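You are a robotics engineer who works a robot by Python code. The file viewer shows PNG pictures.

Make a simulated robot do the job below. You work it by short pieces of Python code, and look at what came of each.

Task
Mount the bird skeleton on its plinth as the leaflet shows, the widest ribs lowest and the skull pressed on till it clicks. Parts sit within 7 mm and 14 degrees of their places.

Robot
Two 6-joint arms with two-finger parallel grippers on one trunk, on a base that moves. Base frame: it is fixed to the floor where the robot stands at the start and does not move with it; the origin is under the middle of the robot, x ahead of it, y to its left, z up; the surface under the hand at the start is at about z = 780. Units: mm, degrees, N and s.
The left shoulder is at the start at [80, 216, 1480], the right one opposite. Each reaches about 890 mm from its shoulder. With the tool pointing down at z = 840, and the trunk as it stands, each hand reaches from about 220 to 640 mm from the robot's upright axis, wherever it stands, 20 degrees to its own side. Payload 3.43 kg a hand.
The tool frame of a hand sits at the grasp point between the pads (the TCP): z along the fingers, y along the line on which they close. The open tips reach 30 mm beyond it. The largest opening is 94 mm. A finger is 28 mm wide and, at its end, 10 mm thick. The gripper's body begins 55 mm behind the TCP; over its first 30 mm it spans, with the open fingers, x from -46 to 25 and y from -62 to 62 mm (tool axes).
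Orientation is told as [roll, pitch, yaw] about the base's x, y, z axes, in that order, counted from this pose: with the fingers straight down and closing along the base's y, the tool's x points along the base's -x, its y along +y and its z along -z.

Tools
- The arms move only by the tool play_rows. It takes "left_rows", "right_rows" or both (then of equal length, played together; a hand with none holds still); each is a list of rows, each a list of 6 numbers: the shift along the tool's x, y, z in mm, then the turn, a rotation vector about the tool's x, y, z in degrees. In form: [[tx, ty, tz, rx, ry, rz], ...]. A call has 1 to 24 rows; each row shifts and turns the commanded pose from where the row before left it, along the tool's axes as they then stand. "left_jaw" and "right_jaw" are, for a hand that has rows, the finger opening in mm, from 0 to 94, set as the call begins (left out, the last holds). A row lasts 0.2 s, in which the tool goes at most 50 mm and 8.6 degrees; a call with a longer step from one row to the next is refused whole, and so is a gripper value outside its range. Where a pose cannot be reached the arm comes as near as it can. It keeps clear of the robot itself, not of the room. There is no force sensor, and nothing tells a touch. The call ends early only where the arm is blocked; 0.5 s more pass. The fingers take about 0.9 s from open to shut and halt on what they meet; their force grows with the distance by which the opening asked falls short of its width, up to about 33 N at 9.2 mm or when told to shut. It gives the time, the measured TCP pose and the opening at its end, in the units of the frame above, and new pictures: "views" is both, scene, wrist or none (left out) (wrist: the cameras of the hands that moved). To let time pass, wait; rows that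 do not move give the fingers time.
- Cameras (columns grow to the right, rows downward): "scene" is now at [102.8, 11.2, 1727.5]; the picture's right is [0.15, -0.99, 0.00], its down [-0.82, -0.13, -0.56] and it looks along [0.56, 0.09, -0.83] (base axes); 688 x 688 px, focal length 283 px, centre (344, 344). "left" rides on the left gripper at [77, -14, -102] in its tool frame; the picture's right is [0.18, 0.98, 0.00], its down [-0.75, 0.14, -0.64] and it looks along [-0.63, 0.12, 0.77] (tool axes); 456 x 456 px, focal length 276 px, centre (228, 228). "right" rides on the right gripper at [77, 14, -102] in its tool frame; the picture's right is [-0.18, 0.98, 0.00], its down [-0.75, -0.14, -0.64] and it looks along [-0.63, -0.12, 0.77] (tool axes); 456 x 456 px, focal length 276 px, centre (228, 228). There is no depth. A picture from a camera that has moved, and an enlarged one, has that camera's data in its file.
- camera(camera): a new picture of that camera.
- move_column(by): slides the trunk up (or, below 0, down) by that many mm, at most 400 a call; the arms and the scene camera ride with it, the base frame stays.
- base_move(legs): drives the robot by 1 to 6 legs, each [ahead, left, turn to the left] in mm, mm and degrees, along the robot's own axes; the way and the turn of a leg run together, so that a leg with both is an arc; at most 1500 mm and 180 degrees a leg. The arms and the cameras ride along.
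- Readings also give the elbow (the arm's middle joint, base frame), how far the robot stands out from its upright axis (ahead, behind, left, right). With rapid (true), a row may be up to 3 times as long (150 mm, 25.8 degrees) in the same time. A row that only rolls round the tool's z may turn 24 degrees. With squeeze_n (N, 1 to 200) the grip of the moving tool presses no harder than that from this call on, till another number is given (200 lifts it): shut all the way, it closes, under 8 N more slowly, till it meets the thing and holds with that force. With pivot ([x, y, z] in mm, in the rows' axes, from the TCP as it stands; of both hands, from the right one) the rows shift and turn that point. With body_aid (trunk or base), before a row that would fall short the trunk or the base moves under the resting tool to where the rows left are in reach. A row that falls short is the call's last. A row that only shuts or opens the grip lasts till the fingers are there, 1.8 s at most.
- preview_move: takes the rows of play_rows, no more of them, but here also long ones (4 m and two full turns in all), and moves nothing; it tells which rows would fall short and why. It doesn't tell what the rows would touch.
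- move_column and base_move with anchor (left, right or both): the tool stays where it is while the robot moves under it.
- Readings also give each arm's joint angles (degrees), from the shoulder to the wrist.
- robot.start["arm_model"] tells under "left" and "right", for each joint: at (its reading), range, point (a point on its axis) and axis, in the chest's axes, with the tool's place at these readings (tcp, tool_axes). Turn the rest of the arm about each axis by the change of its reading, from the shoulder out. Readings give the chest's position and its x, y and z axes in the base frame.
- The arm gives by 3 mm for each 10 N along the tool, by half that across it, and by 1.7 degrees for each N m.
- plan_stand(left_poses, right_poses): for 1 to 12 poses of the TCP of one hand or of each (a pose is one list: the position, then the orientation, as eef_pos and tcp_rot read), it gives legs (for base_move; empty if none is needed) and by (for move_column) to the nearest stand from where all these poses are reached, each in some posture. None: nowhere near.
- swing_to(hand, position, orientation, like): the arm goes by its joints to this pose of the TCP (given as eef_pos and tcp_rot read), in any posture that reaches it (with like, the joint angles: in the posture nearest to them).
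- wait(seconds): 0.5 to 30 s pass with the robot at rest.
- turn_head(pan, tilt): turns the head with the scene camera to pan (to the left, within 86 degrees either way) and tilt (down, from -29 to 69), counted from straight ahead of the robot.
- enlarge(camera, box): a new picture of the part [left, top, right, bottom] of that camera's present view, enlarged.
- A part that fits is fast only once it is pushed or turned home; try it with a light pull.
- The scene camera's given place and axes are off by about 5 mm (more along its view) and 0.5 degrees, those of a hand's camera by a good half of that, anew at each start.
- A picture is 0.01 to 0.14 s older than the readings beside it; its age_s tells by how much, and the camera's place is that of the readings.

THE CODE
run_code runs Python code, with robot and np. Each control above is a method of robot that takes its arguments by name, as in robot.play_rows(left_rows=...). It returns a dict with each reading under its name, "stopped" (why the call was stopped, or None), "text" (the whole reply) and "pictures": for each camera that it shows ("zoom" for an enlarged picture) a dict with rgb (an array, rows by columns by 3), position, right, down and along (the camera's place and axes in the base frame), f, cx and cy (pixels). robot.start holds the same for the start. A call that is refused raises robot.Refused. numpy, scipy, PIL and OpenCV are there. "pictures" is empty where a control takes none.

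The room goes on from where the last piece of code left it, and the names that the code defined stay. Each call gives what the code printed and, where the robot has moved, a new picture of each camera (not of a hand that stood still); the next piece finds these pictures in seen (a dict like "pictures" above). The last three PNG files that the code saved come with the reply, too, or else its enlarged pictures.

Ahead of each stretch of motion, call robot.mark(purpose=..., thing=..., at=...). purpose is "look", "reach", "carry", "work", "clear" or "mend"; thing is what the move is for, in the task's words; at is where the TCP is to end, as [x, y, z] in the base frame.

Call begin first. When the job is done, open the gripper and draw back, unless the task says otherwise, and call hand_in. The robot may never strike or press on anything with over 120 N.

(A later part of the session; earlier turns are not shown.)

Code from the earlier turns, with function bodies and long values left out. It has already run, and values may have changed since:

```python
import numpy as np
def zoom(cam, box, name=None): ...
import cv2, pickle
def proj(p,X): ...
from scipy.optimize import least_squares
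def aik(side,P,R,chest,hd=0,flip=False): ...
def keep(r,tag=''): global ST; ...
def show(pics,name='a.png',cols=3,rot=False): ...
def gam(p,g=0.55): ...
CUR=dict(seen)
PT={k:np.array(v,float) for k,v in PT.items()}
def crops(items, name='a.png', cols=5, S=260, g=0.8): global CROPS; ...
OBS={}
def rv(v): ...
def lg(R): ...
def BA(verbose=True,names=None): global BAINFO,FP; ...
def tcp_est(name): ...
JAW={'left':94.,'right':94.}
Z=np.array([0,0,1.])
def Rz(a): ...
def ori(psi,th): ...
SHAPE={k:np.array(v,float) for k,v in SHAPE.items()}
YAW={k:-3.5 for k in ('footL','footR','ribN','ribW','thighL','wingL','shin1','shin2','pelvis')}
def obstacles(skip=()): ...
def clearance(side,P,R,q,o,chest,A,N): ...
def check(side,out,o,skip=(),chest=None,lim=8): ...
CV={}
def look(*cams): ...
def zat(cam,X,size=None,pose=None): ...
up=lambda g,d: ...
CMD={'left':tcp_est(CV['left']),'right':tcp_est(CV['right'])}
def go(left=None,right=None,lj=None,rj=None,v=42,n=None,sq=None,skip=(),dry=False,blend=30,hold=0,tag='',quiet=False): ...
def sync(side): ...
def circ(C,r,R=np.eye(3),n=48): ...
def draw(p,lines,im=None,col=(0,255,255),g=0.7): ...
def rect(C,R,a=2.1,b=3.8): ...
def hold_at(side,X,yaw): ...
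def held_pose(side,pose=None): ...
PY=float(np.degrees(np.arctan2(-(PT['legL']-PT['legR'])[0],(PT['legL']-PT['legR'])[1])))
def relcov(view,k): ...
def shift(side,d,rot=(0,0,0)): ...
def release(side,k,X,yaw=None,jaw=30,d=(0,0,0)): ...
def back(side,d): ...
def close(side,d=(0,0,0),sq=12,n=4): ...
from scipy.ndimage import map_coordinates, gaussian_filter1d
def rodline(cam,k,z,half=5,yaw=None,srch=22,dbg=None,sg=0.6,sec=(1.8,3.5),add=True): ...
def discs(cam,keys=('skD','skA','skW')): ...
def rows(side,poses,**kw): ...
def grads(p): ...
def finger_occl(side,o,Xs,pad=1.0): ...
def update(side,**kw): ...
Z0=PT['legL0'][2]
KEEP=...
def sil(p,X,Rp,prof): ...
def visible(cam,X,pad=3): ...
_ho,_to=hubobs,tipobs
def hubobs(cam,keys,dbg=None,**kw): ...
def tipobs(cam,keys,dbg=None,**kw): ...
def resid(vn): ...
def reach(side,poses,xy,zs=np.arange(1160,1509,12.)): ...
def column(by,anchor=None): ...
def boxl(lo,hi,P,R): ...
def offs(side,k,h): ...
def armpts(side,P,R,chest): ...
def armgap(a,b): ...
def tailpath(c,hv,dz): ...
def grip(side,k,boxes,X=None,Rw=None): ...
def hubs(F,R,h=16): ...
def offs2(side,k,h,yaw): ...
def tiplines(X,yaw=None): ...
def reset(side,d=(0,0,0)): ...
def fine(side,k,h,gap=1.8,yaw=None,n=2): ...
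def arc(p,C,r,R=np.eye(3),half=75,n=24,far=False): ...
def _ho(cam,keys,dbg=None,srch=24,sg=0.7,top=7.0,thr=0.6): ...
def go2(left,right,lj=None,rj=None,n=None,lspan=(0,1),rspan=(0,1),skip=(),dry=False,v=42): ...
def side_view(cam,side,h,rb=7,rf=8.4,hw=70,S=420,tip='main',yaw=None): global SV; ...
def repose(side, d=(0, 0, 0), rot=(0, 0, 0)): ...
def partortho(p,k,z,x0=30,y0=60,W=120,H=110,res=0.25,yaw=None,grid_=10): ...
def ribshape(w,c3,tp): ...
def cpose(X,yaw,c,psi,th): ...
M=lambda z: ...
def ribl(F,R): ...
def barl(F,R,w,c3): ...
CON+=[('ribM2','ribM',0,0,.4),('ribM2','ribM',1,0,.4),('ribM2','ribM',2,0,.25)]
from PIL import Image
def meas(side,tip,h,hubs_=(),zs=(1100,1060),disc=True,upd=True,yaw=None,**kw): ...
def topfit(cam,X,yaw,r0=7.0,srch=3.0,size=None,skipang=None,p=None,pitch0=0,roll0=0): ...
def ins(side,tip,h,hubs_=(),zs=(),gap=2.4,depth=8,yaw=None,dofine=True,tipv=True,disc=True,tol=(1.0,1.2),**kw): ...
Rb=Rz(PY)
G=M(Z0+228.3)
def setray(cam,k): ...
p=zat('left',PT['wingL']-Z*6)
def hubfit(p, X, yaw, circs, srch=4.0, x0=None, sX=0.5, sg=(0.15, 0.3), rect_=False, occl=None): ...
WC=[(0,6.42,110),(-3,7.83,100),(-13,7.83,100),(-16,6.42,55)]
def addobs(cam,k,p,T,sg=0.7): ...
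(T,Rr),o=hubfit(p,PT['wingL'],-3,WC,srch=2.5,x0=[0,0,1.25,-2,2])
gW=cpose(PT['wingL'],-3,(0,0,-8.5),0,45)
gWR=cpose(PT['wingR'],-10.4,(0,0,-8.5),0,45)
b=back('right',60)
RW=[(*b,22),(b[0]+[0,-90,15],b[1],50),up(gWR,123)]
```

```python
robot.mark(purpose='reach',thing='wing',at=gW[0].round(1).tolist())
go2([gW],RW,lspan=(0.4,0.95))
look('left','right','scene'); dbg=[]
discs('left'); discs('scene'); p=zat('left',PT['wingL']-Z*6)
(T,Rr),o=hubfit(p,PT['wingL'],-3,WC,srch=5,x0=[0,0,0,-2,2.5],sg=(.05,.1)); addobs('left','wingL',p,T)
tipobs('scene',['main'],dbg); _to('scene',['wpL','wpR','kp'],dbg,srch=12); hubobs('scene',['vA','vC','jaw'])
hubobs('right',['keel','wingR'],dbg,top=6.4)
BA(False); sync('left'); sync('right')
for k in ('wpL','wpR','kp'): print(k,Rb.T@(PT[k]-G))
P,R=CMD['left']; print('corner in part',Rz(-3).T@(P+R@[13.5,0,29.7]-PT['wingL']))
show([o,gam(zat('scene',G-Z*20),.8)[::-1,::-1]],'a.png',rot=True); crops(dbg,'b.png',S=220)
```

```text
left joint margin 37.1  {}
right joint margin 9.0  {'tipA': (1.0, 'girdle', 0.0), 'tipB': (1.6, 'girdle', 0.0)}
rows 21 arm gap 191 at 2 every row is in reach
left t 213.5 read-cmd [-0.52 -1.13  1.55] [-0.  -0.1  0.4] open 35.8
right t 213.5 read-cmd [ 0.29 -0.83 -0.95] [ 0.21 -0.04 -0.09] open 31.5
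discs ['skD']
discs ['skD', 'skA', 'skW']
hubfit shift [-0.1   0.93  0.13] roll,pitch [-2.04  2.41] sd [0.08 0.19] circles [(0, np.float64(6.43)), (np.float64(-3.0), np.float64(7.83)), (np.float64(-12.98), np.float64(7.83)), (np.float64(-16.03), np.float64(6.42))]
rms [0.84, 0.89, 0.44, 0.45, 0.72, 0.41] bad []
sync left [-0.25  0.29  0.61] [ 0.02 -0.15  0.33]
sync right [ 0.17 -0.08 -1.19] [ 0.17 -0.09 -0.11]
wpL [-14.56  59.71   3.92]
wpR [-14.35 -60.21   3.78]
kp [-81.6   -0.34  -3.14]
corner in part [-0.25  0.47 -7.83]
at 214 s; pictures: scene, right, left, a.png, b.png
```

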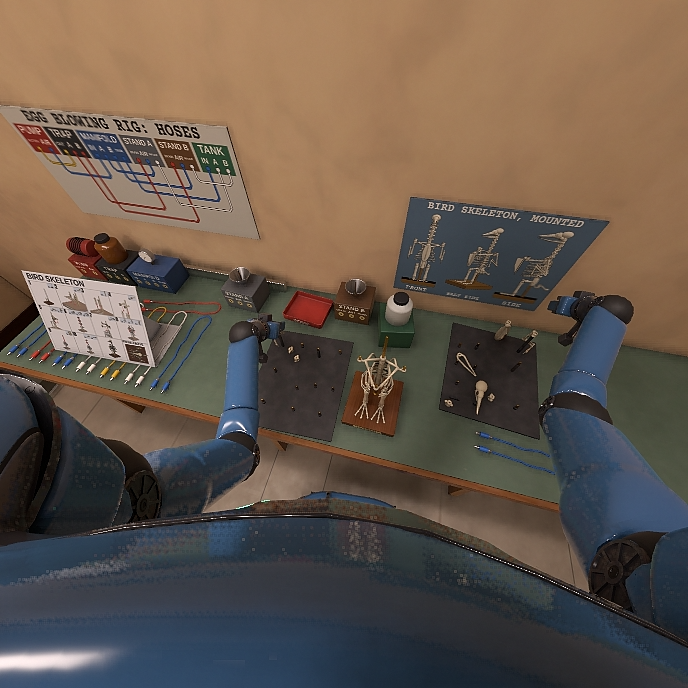

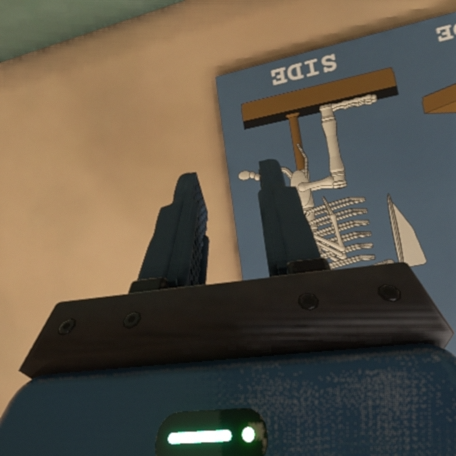

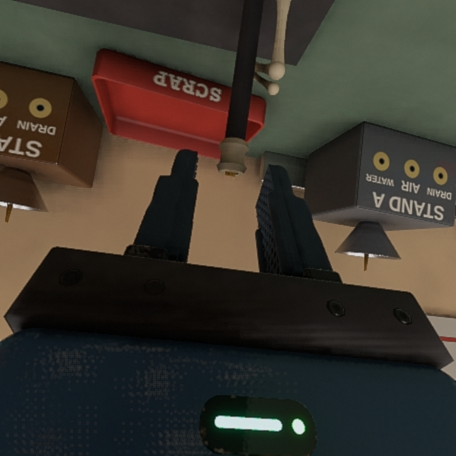

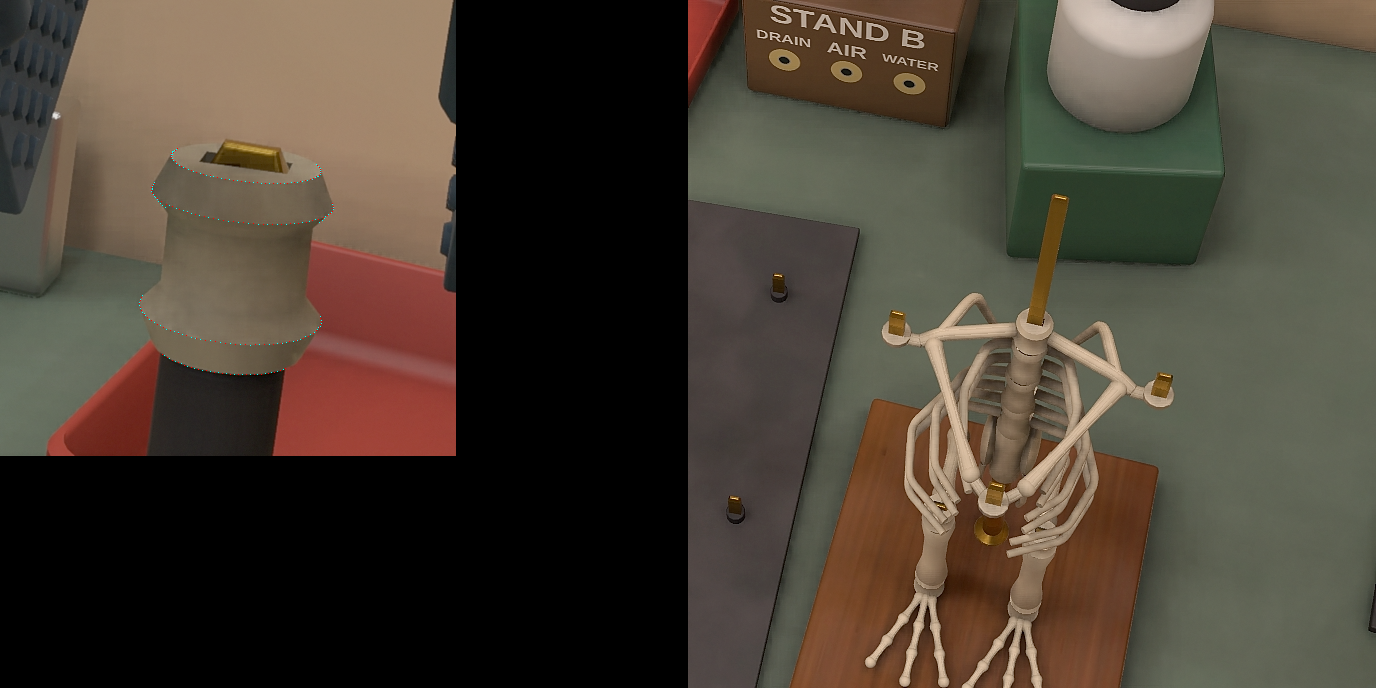

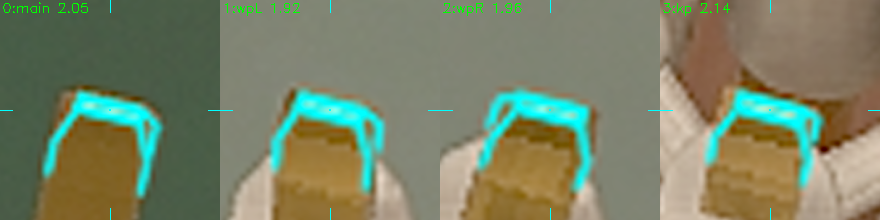

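```python
close('left',d=(0.4,-0.5,-0.6),sq=24,n=4)
look('left'); discs('left'); PT['wingL2']=PT['wingL'].copy(); CON.extend([('wingL2','wingL',0,0,0.3),('wingL2','wingL',1,0,0.3),('wingL2','wingL',2,0,0.15)]); YAW['wingL2']=-3
def foc(side,pad=0.5):
    P,R=tcp_est(CV[side]); return lambda X: finger_occl(side,ST[side+'_opening'],(X-P)@R,pad)
p=zat('left',PT['wingL']-Z*6); (T,Rr),o=hubfit(p,PT['wingL'],-3,WC,srch=4,x0=[0,0,0,-2,2.5],sg=(.05,.1),occl=foc('left')); addobs('left','wingL2',p,T)
BA(False); sync('left'); p=zat('left',PT['wingL']-Z*6); (T,Rr),o=hubfit(p,PT['wingL2'],-3,WC,srch=3,x0=[0,0,0,-2,2.5],sg=(.05,.1),occl=foc('left'),sX=.2)
print(T-PT['wingL'])
show([o,draw(p,[rect(T,Rr)]),gam(CUR['left'],.7)],'a.png',rot=True)
```

```text
closed 216.9 13.8
discs ['skD']
hubfit shift [-0.21  0.59 -0.25] roll,pitch [-0.72  2.66] sd [0.1  0.32] circles [(0, np.float64(6.43)), (np.float64(-3.02), np.float64(7.83)), (np.float64(-13.0), np.float64(7.83)), (np.float64(-16.05), np.float64(6.42))]
rms [0.84, 0.89, 0.44, 0.45, 0.72, 0.42] bad []
sync left [ 0.14 -0.18 -0.3 ] [-0.05 -0.14 -0.54]
hubfit shift [-0.13 -0.    0.02] roll,pitch [-0.79  2.43] sd [0.1  0.29] circles [(0, np.float64(6.46)), (np.float64(-3.01), np.float64(7.83)), (np.float64(-13.05), np.float64(7.85)), (np.float64(-16.12), np.float64(6.43))]
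[ 0.03 -0.28  0.17]
at 217 s; pictures: scene, left, a.png
```

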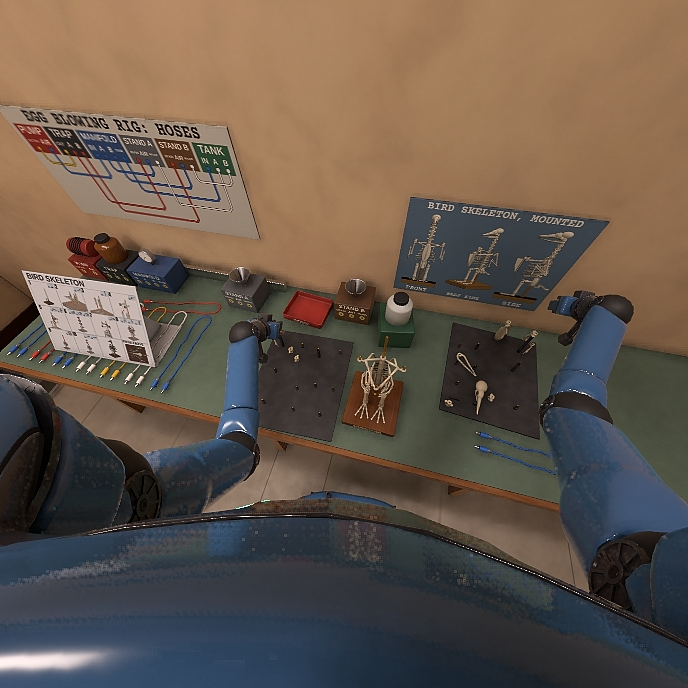

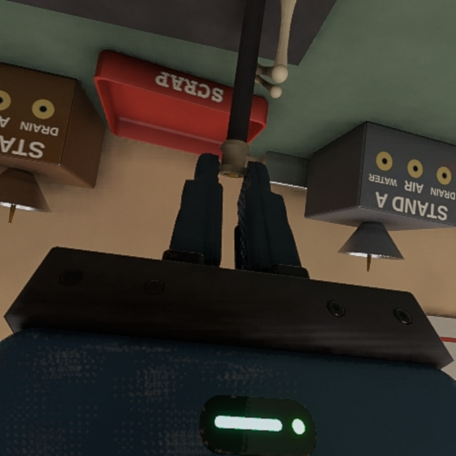

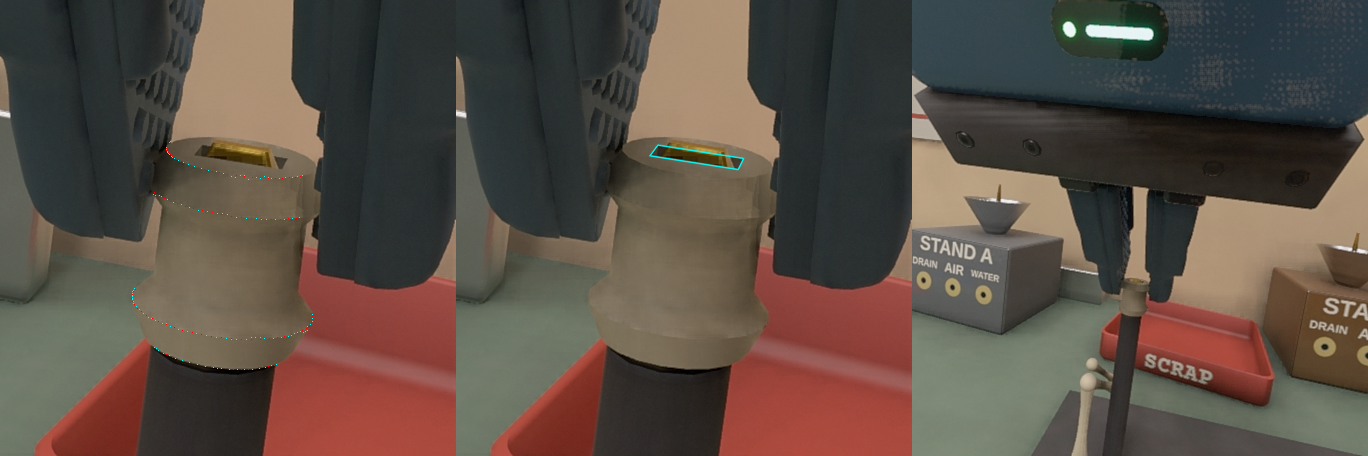

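```python
grip('left','wingL',[[190,120,270,200],[230,0,330,100]],X=T,Rw=Rr)
hv=hold_at('left',PT['wpL']+Z*(16+6),PY); P0,R0c=CMD['left']
path=[(P0+[0,0.5,24],R0c,8),(P0+[0,6,128],R0c,18),(*hold_at('left',PT['wpL']+Rb@[4,70,34],PY),35),(*hold_at('left',PT['wpL']+Rb@[0,4,29],PY),6),hv]
go(left=path,skip=(),dry=True)
Image.fromarray(np.zeros((8,8,3),np.uint8)).save('a.png')
```

```text
in hand [ 7.4   0.01 23.19] 
left joint margin 17.0  {'tipA': (5.1, 'post_wingL', 0.0), 'tipB': (0.7, 'post_wingL', 0.0), 'held': (-9.2, 'post_wingL', 0.0)}
rows 15 {'left': (476, array([27.6, 37.7, 29.9,  0.4,  0.4,  0.5]))} every row is in reach
at 217 s; pictures: scene, a.png
```

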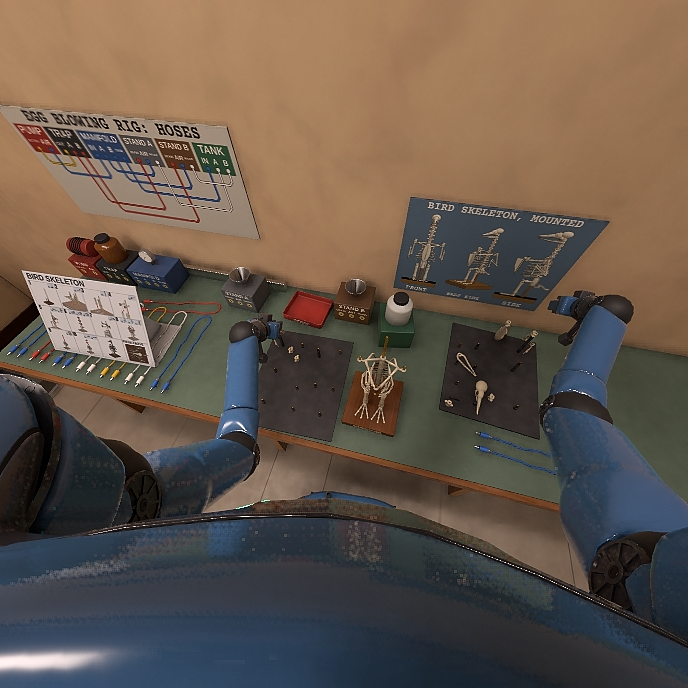

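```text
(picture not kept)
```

```python
robot.mark(purpose='carry',thing='wing',at=hold_at('left',PT['wpL']-Z*2,PY)[0].round(1).tolist())
go(left=path,skip=('post_wingL',),n=17)
def hubhand(side,circs,sX=0.3,srch=3.5,setp=True):
    X,Rp=held_pose(side,tcp_est(CV[side])); p=zat(side,X+Rp[:,2]*circs[-1][0]*.4); yaw=np.degrees(np.arctan2(Rp[1,0],Rp[0,0])); t=lg(Rz(yaw).T@Rp)
    (T,Rr),o=hubfit(p,X,yaw,circs,srch=srch,x0=[0,0,0,t[0],t[1]],sg=(.03,.06),occl=foc(side),sX=sX); print('hub in hand moved',Rp.T@(T-X),lg(Rp.T@Rr)); return (T,Rr),o
look('left','scene'); dbg=[]; discs('left'); _to('left',['wpL'],dbg,srch=40); tipobs('left',['wpR','kp'],dbg); rodline('left','main',1048,dbg=dbg,half=4)
BA(False); sync('left'); ims=update('left',st=(.5,.5,.5),sr=(2,2,1)); _,o=hubhand('left',WC)
print(offs2('left','wpL',16,PY),relcov(CV['left'],'wpL')); 
for k in ('wpL','wpR','kp'): print(k,Rb.T@(PT[k]-G))
crops(dbg,'b.png',S=220); show(ims+[o],'c.png',rot=True); side_view('left','left',16,rb=6.42,rf=7.83,tip='wpL')
```

```text
left joint margin 17.0  {'held': (3.4, 'girdle', 0.99)}
left t 220.6 read-cmd [ 0.83 -1.45  0.13] [0.18 0.18 0.54] open 13.8 chest z 1444.5
discs ['skD']
rms [0.84, 0.91, 0.45, 0.46, 0.72, 0.42] bad []
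sync left [ 1.68 -0.84  1.8 ] [0.18 0.04 0.51]
in-hand change [ 0.   -0.02 -0.04  0.09 -0.13 -0.08] sd [0.11 0.04 0.04 0.04 0.07 0.12] n 1179 of 1666
hubfit shift [-0.17  0.   -0.02] roll,pitch [0.31 0.13] sd [0.09 0.26] circles [(0, np.float64(6.44)), (np.float64(-3.0), np.float64(7.83)), (np.float64(-13.01), np.float64(7.84)), (np.float64(-16.01), np.float64(6.42))]
hub in hand moved [-0.17 -0.02  0.03] [ 0.05  0.19 -0.  ]
(array([ 2.  , -0.05,  8.31]), array([ 0.26, -0.06,  0.42])) [0.58 0.06 0.25]
wpL [-14.8   59.36   3.36]
wpR [-14.12 -60.41   3.07]
kp [-81.45  -0.55  -3.85]
B px [201.6  277.84] tip px [249.63 -30.51] per mm xyz [[-5.5, 11.5], [34.0, 5.7], [-4.2, 34.0]] ray [ 0.94  0.11 -0.34] [ 0. -0.]
at 221 s; pictures: scene, left, b.png, c.png, a.png
```

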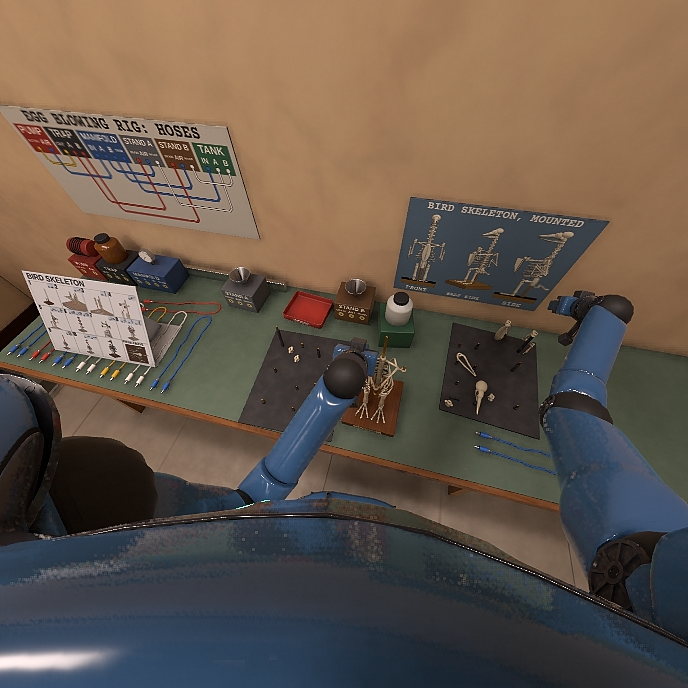

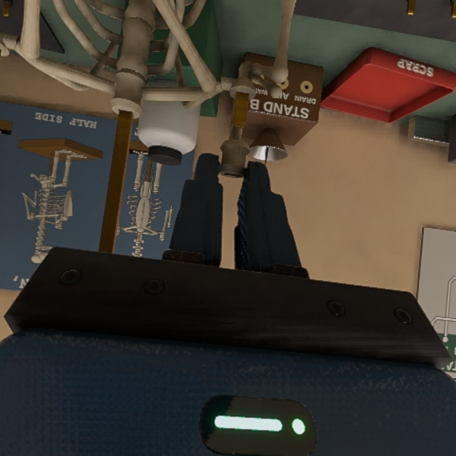

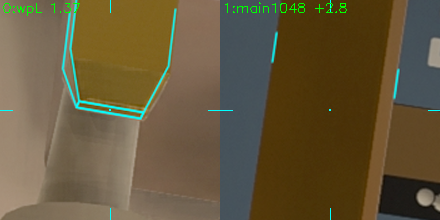

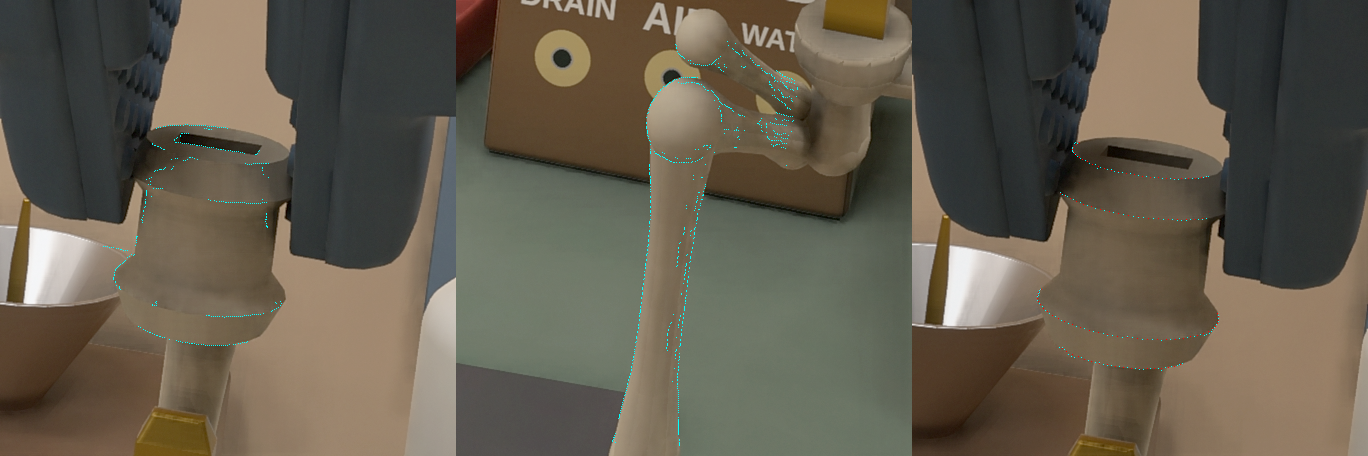

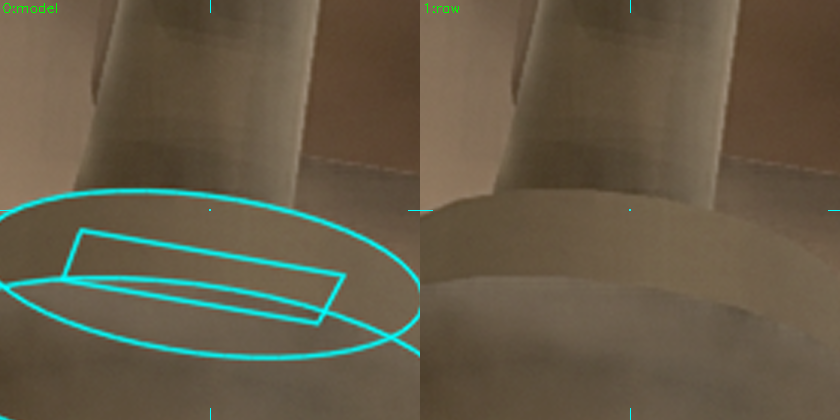

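```python
fine('left','wpL',16,gap=2.0)
look('left','scene'); dbg=[]; discs('left'); _to('left',['wpL'],dbg,srch=30); rodline('left','main',1045,dbg=dbg,half=4); rodline('left','main',1072,dbg=dbg,half=4)
_to('scene',['wpR','kp','main'],dbg,srch=10)
BA(False); sync('left'); print(offs2('left','wpL',16,PY),relcov(CV['left'],'wpL'),resid(CV['left']))
for k in ('wpL','wpR','kp'): print(k,Rb.T@(PT[k]-G))
crops(dbg,'b.png',S=220); side_view('left','left',16,rb=6.42,rf=7.83,tip='wpL')
p=zat('scene',PT['wpL']); X,Rp=held_pose('left'); show([draw(p,[circ(X-Rp[:,2]*16,6.4)]+tiplines(PT['wpL']))[194:494,194:494]],'c.png')
```

```text
left t 221.3 read-cmd [ 0.46 -0.66 -0.07] [-0.24 -0.09  0.04] open 13.8  
discs ['skD']
rms [0.84, 0.91, 0.45, 0.46, 0.72, 0.42] bad []
sync left [ 0.15 -0.05  0.06] [-0.31 -0.03 -0.11]
(array([ 0.11, -0.35,  2.25]), array([-0.3 , -0.07, -0.11])) [0.55 0.06 0.21] {'skD': [-0.0, -0.3], 'wpL': [-0.2, 0.1], 'main@l99_1045': [-0.3, -0.0], 'main@l99_1072': [0.4, 0.1]}
wpL [-14.71  59.45   3.18]
wpR [-13.96 -60.39   2.89]
kp [-81.3   -0.49  -4.09]
B px [200.93 277.72] tip px [223.49 202.37] per mm xyz [[-5.1, 11.5], [34.0, 6.0], [-4.5, 33.9]] ray [ 0.94  0.1  -0.34] [-0.  0.]
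at 221 s; pictures: scene, left, b.png, a.png, c.png
```

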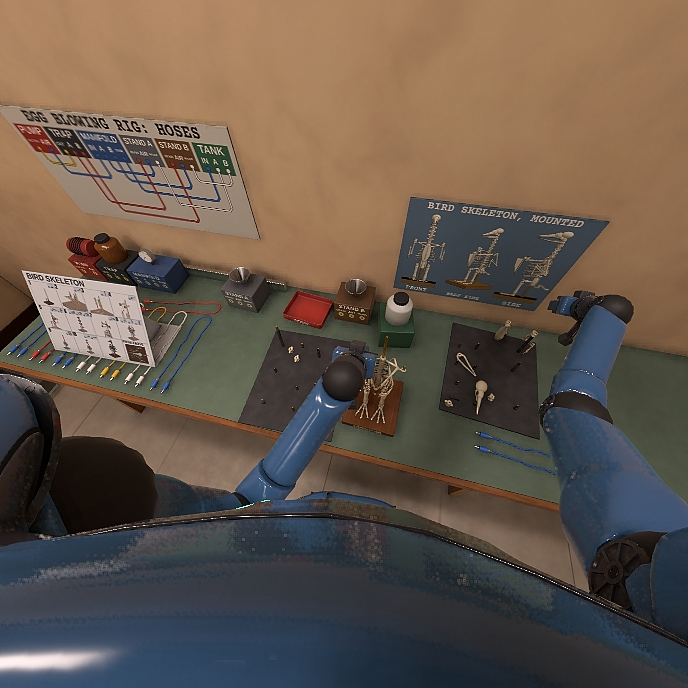

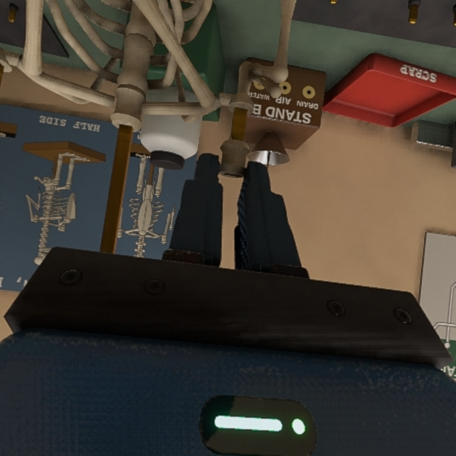

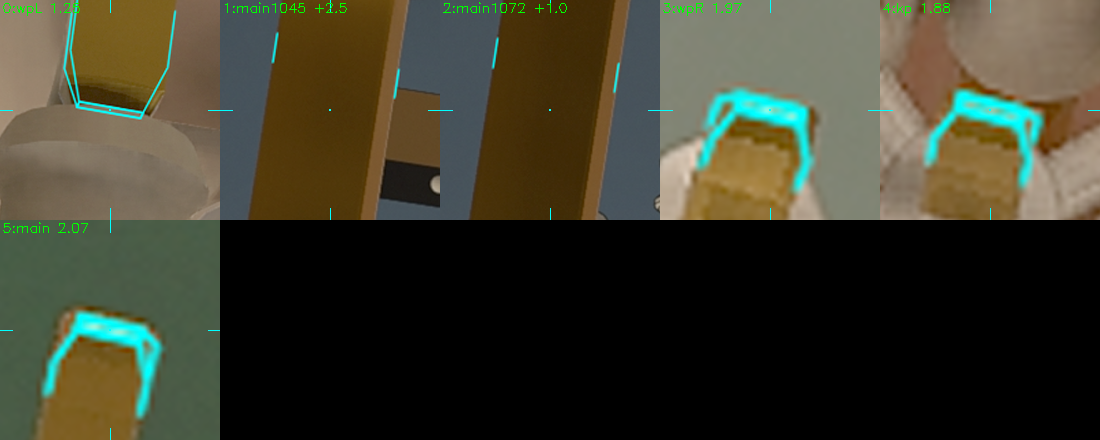

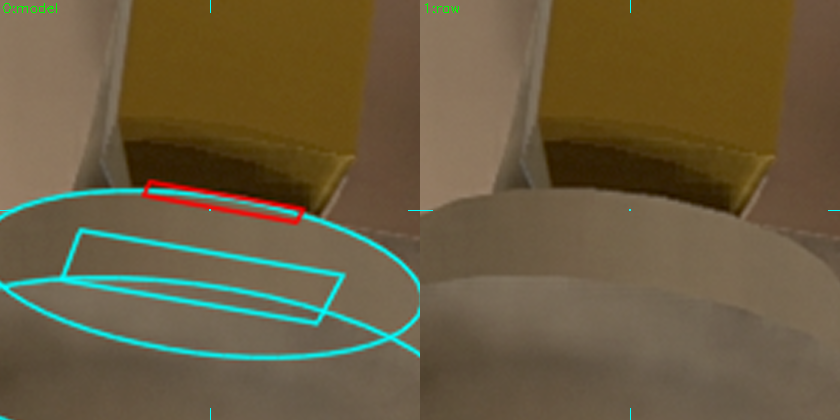

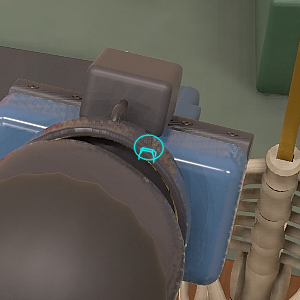

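```python
OBS.pop((CV['left'],'wpL'))
rows('left',[shift('left',[-0.1,0.35,-z]) for z in (1.5,3.5,5.5,7)])
look('left'); dbg=[]; discs('left'); rodline('left','main',1045,dbg=dbg,half=4); rodline('left','main',1068,dbg=dbg,half=4)
BA(False); sync('left'); ims=update('left',st=(.5,.5,.5),sr=(2,2,1)); print(offs2('left','wpL',16,PY))
show(ims+[gam(zoom('left',[195,95,285,185]),.6)],'a.png',rot=True)
```

```text
left t 222.5 read-cmd [-1.03 -0.86 -1.02] [-0.05  0.06 -0.29] open 13.8  
discs ['skD']
rms [0.84, 0.91, 0.45, 0.47, 0.72, 0.41] bad []
sync left [-0.93 -0.01 -1.19] [ 0.03 -0.06 -0.08]
in-hand change [ 0.03  0.01 -0.04  0.08 -0.07 -0.16] sd [0.11 0.04 0.04 0.04 0.06 0.13] n 1218 of 1666
(array([-0.77, -0.  , -6.13]), array([-0.28, -0.07, -0.27]))
at 223 s; pictures: scene, left, a.png
```

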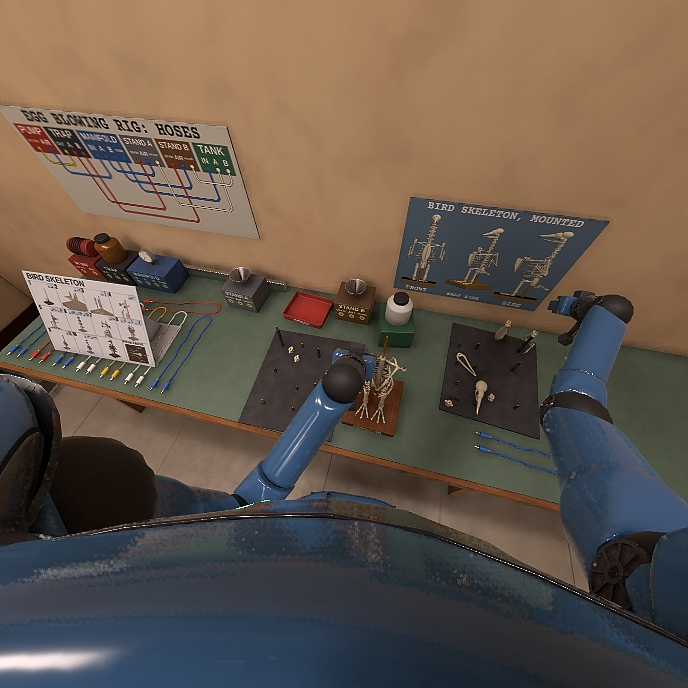

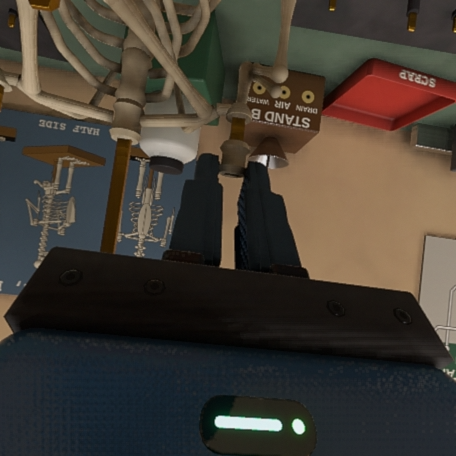

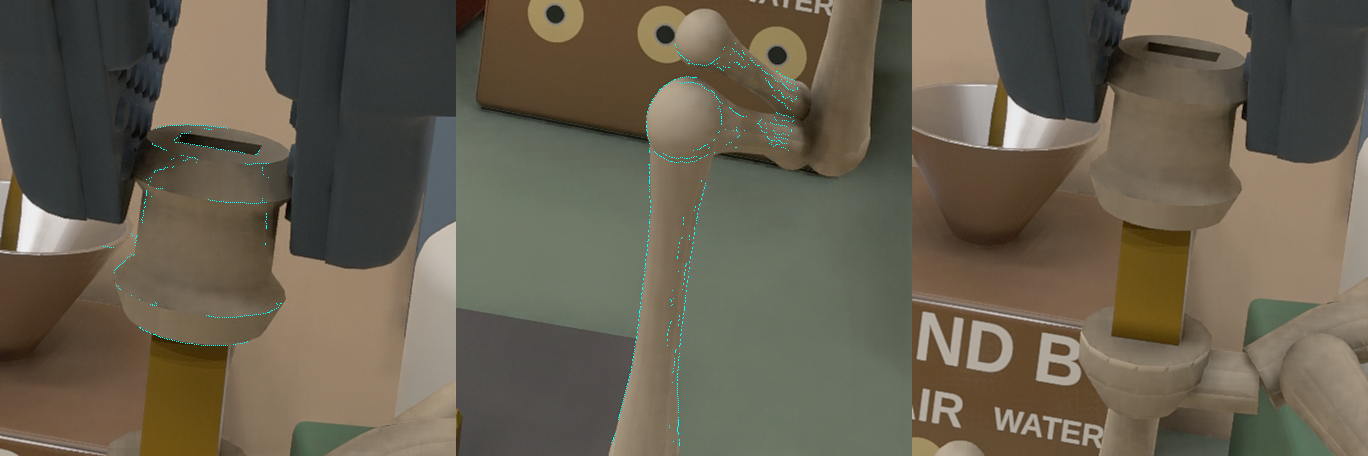

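```python
X,Rp=held_pose('left'); B=X-Rp[:,2]*16
p=zat('left',B-Z*7); ims=[]
for gp in (12,13,14):
    ims.append(draw(p,[circ(B,6.42),circ(B-Z*gp,7),rect(B-Z*gp,Rb,1.7,3.4)],g=.6))
show(ims,'a.png',rot=True)
```

```text
at 223 s; pictures: a.png
```

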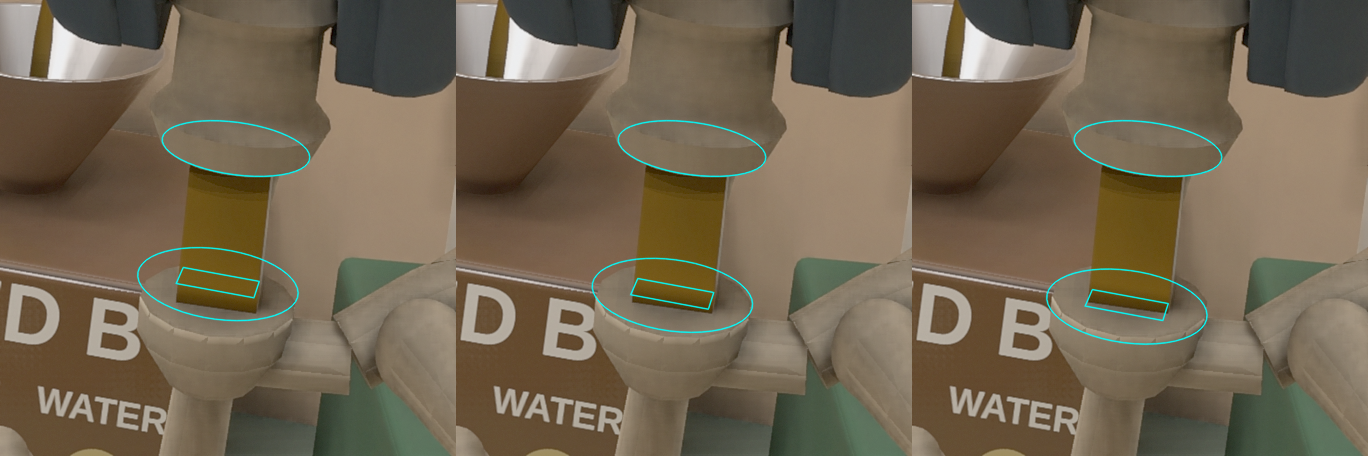

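```python
rows('left',[shift('left',[0.4,0,-z]) for z in (4,9,12,13)])
look('left'); discs('left'); rodline('left','main',1050,half=4); BA(False); sync('left'); ims=update('left',st=(.5,.5,.5),sr=(2,2,1)); print(offs2('left','wpL',16,PY))
show(ims+[gam(zoom('left',[195,95,285,185]),.6)],'a.png',rot=True)
```

```text
left t 223.6 read-cmd [-0.7   0.29 -1.13] [0.04 0.   0.13] open 13.8  
discs ['skD', 'skW']
rms [0.84, 0.91, 0.44, 0.47, 0.72, 0.41] bad []
sync left [-0.31 -0.07 -0.26] [0.02 0.   0.05]
in-hand change [ 0.02  0.   -0.04  0.07 -0.06 -0.24] sd [0.11 0.04 0.04 0.04 0.07 0.12] n 1238 of 1666
(array([ -0.68,  -0.09, -19.38]), array([-0.26, -0.05, -0.29]))
at 224 s; pictures: scene, left, a.png
```

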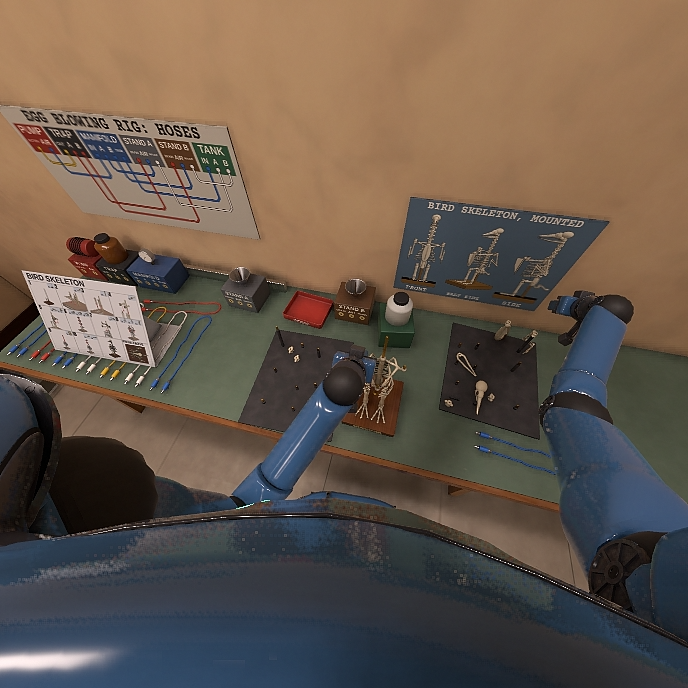

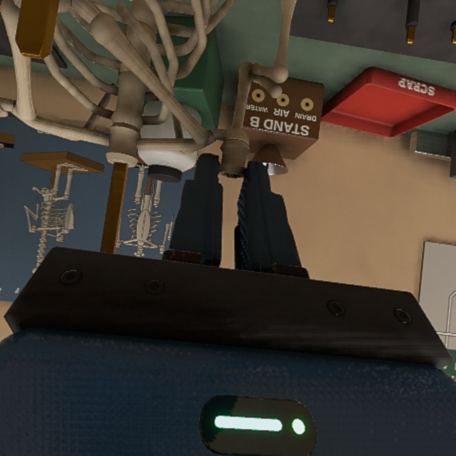

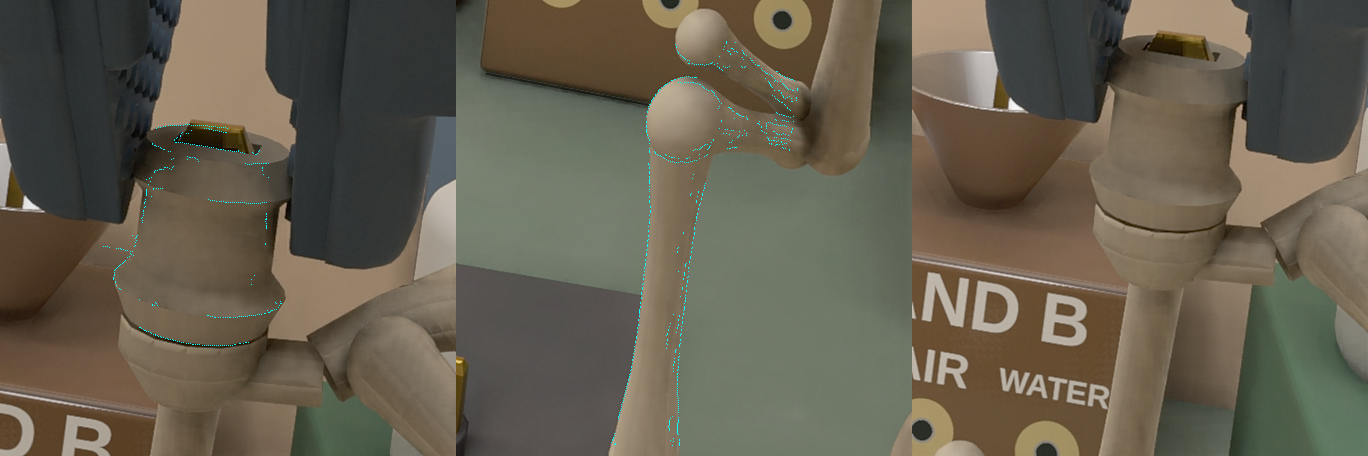

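```python
release('left','wingL',PT['wpL']-Z*2,jaw=28)
look('left','scene')
ims=[]
for k in ('vA_l','vB_l','jaw_r'):
    kk=KEEP[k]; kp_=kk if isinstance(kk,dict) else [x for x in kk if isinstance(x,dict)][0]; ims.append(gam(kp_,.7)[::-1,::-1])
for k in ('vA','vC','vD'):
    p=zat('scene',PT[k]-Z*8); u=proj(p,PT[k]-Z*8).astype(int); ims.append(cv2.resize(gam(p,.8)[max(0,u[1]-57):u[1]+57,u[0]-57:u[0]+57],(456,456),interpolation=cv2.INTER_CUBIC))
show(ims,'a.png'); print(SHAPE['vA'])
show([gam(zoom('left',[195,95,285,185]),.6)],'b.png',rot=True)
```

```text
released 224.1 27.7
[[  0.    0.   -9.   10. ]
 [  0.   11.   -9.    4.5]
 [  0.  -11.   -9.    4.5]]
at 224 s; pictures: scene, left, a.png, b.png
```

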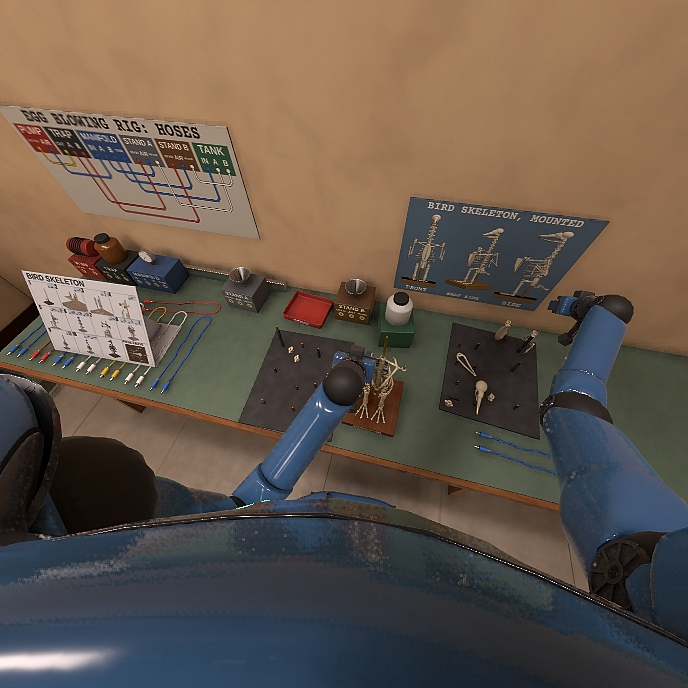

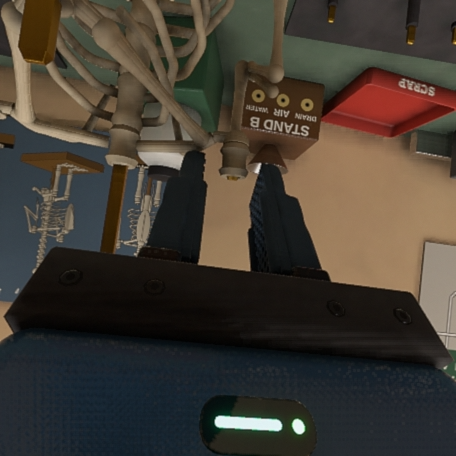

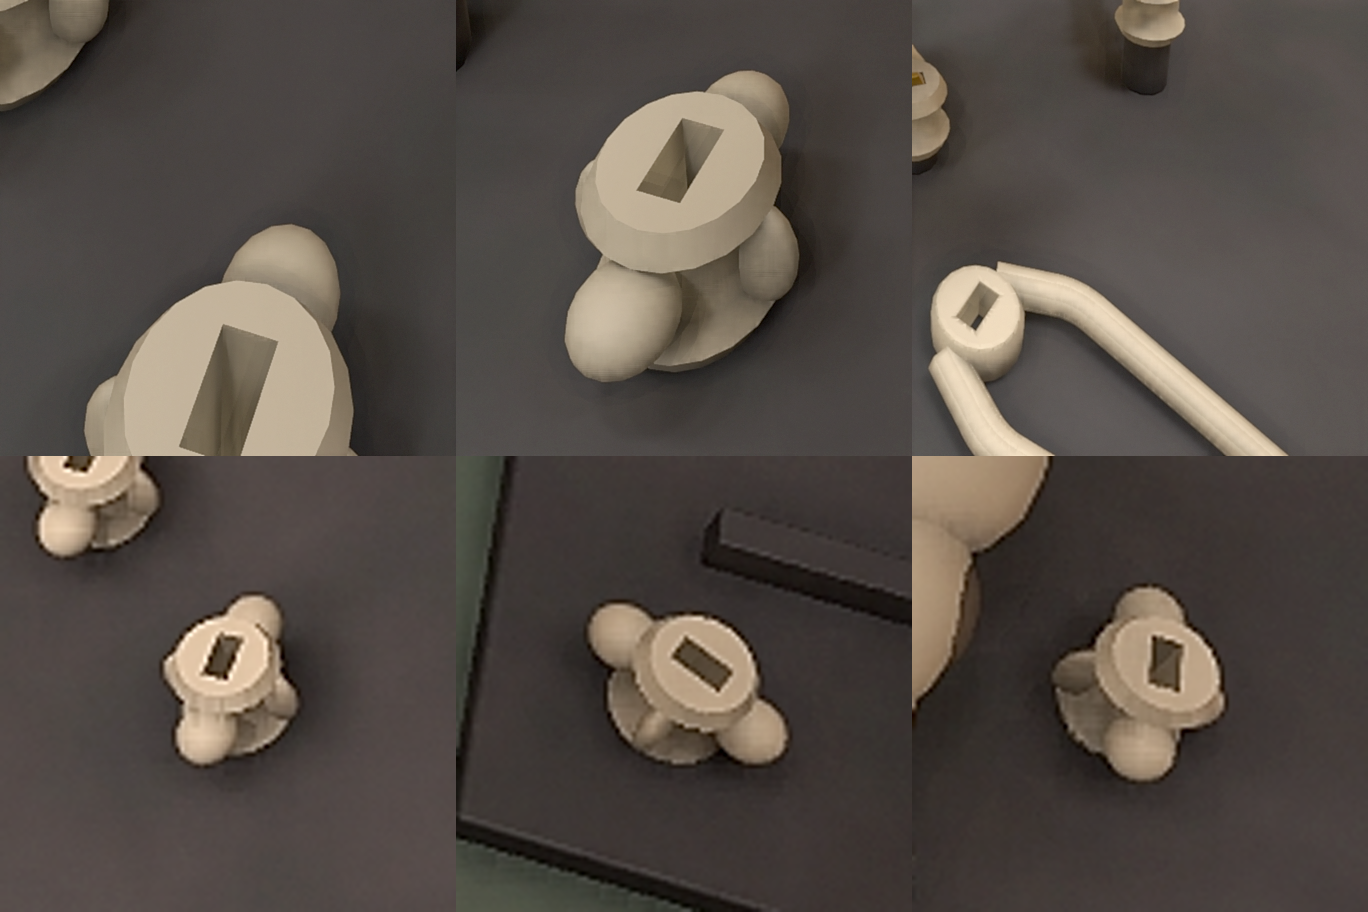

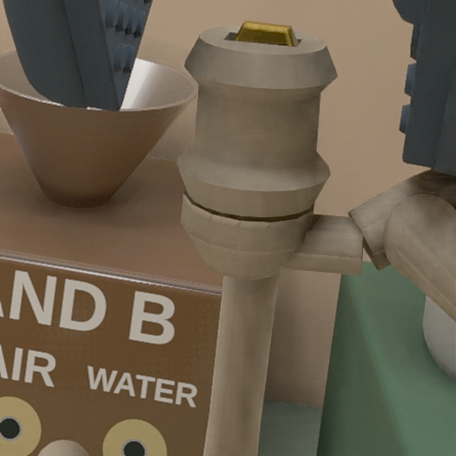

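```python
xy=ST['chest position'][:2]; zs=np.arange(1280,1509,12.)
def pp(side,k,yaw,rel,th,c,Xs,hov):
    g=cpose(PT[k],yaw,c,rel,th); A,N=obstacles((k,'post_'+k)); ch=np.array([xy[0],xy[1],1400.]); q=aik(side,*g,ch)
    cl=clearance(side,*g,q,30,ch,A,N) if q is not None else {}
    m=min(cl.items(),key=lambda a:a[1][0]) if cl else None
    cl={a:(round(float(b[0]),1),b[1]) for a,b in cl.items() if b[0]<8 and a!='held'}
    print(side,k,rel,th,'pick',reach(side,[g,up(g,40)],xy,zs),'place',reach(side,[cpose(Xs,PY,c,rel,th),cpose(hov,PY,c,rel,th)],xy,zs),cl)
c=(0,0,-8)
for rel,th in [(0,38),(15,40),(15,45),(25,45),(35,45)]: pp('right','keel',-10.4,rel,th,c,PT['kp']-Z*2,PT['kp']+Z*30)
for k in ('vA','vB'):
    for rel,th in [(-45,45),(-45,38),(-60,45),(-90,45)]: pp('left',k,YAW[k],rel,th,c,M(Z0+246),PT['main']+Z*36)
for rel,th in [(0,45),(45,45),(45,38)]: pp('right','vC',YAW['vC'],rel,th,c,M(Z0+246),PT['main']+Z*36)
for rel,th in [(45,45),(45,38),(60,45),(70,45),(90,45)]: pp('right','vD',YAW['vD']-180,rel,th,c,M(Z0+246),PT['main']+Z*36)
for rel,th in [(0,45),(0,38),(-15,45)]: pp('right','jaw',YAW['jaw'],rel,th,(0,0,-7),M(Z0+310),PT['main']+Z*25)
for rel,th in [(0,45),(0,35),(30,45),(60,45),(90,45)]: pp('right','skull',YAW['skull'],rel,th,(0,0,-30),M(Z0+353),PT['main']+Z*60)
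Image.fromarray(np.zeros((8,8,3),np.uint8)).save('a.png')
```

```text
right keel 0 38 pick 1280-1340(15) place 1376-1508(5) {}
right keel 15 40 pick 1280-1316(13) place 1352-1508(10) {}
right keel 15 45 pick 1280-1340(16) place 1352-1508(8) {}
right keel 25 45 pick 1280-1304(10) place 1376-1508(13) {}
right keel 35 45 pick NO(-99) place 1376-1508(19) {}
left vA -45 45 pick 1280-1508(43) place 1388-1508(23) {}
left vA -45 38 pick 1280-1508(41) place 1424-1508(16) {}
left vA -60 45 pick 1280-1508(45) place 1400-1508(19) {}
left vA -90 45 pick 1280-1508(46) place 1496-1508(4) {}
left vB -45 45 pick 1280-1496(42) place 1388-1508(23) {}
left vB -45 38 pick 1280-1508(39) place 1424-1508(16) {}
left vB -60 45 pick 1280-1508(46) place 1400-1508(19) {}
left vB -90 45 pick 1280-1508(43) place 1496-1508(4) {}
right vC 0 45 pick 1280-1508(45) place 1412-1508(13) {}
right vC 45 45 pick 1280-1508(21) place 1388-1508(17) {}
right vC 45 38 pick 1280-1508(26) place 1436-1508(16) {}
right vD 45 45 pick 1280-1508(44) place 1388-1508(17) {'tipA': (-2.8, 'skull'), 'fingA': (-10.1, 'skull')}
right vD 45 38 pick 1280-1508(41) place 1436-1508(16) {'tipA': (-2.7, 'skull'), 'fingA': (-10.1, 'skull')}
right vD 60 45 pick 1280-1508(34) place 1400-1508(21) {'tipA': (-0.4, 'skull'), 'fingA': (-6.3, 'skull')}
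right vD 70 45 pick 1280-1508(27) place 1424-1508(16) {'tipA': (-0.5, 'skull'), 'fingA': (-9.0, 'skull')}
right vD 90 45 pick 1280-1508(21) place 1472-1508(6) {'tipA': (-1.7, 'skull'), 'fingA': (-3.1, 'skull')}
right jaw 0 45 pick 1280-1400(29) place 1400-1508(13) {'tipA': (3.6, 'bench'), 'tipB': (3.6, 'bench'), 'fingA': (3.9, 'pegs'), 'cam': (-17.0, 'skull')}
right jaw 0 38 pick 1280-1400(29) place 1448-1508(14) {'tipA': (3.6, 'bench'), 'tipB': (3.6, 'bench'), 'fingA': (7.9, 'pegs'), 'cam': (-8.0, 'skull')}
right jaw -15 45 pick 1280-1436(34) place 1424-1508(9) {'tipA': (3.6, 'bench'), 'tipB': (3.6, 'bench'), 'cam': (-15.6, 'skull')}
right skull 0 45 pick 1280-1508(26) place 1412-1508(13) {}
right skull 0 35 pick 1280-1508(31) place 1472-1508(9) {}
right skull 30 45 pick 1280-1508(24) place 1388-1508(15) {}
right skull 60 45 pick 1280-1472(26) place 1400-1508(20) {}
right skull 90 45 pick 1292-1376(10) place 1484-1508(6) {}
at 224 s; pictures: a.png
```

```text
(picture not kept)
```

```python
dbg=[]; discs('left'); rodline('left','main',1050,half=4); BA(False); sync('left')
gA=cpose(PT['vA'],YAW['vA'],(0,0,-8),-45,45)
b=back('left',55)
LW=[(*b,22),(b[0]+[20,90,5],ori(10,45),50),up(gA,152)]
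robot.mark(purpose='clear',thing='wing',at=up(gA,152)[0].round(1).tolist())
go(left=LW)
gWR=cpose(PT['wingR'],-10.4,(0,0,-8.5),0,45); print(CMD['right'][0]-gWR[0])
for s in ('left','right'): check(s,[CMD[s],up(CMD[s],-54),up(CMD[s],-108)],JAW[s],chest=np.array(ST['chest position'])-[0,0,108])
Image.fromarray(np.zeros((8,8,3),np.uint8)).save('a.png')
```

```text
discs ['skD', 'skA', 'skW']
rms [0.83, 0.91, 0.44, 0.47, 0.72, 0.41] bad []
sync left [ 0.2  -0.08 -0.39] [-0.01  0.04 -0.02]
left joint margin 12.5  {'tipA': (6.4, 'wingL', 0.0), 'tipB': (3.6, 'girdle', 0.0)}
left t 226.9 read-cmd [ 0.83 -0.23  0.45] [ 0.05  0.17 -0.26] open 27.7 chest z 1444.5
[  0.22  -0.07 121.86]
left joint margin 27.9  {}
right joint margin 20.3  {}
at 227 s; pictures: scene, left, a.png
```

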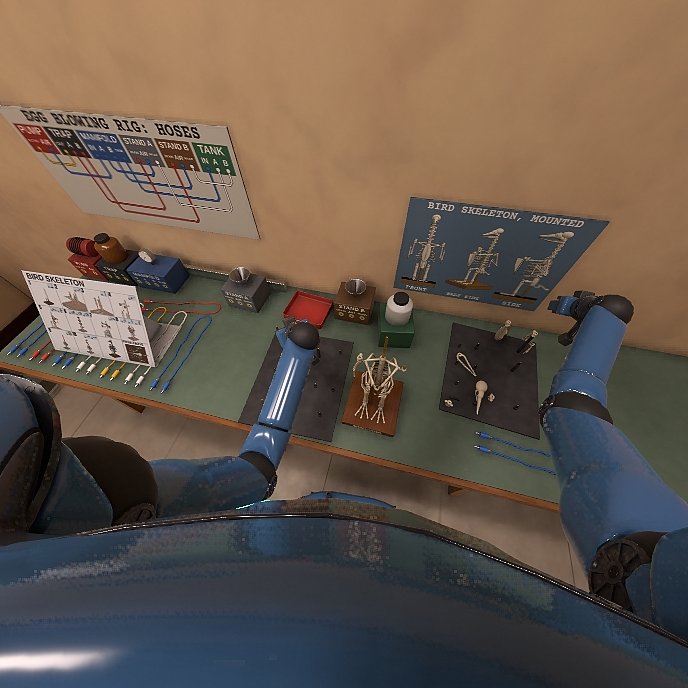

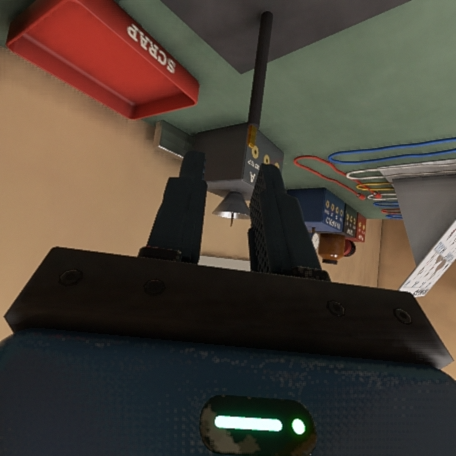

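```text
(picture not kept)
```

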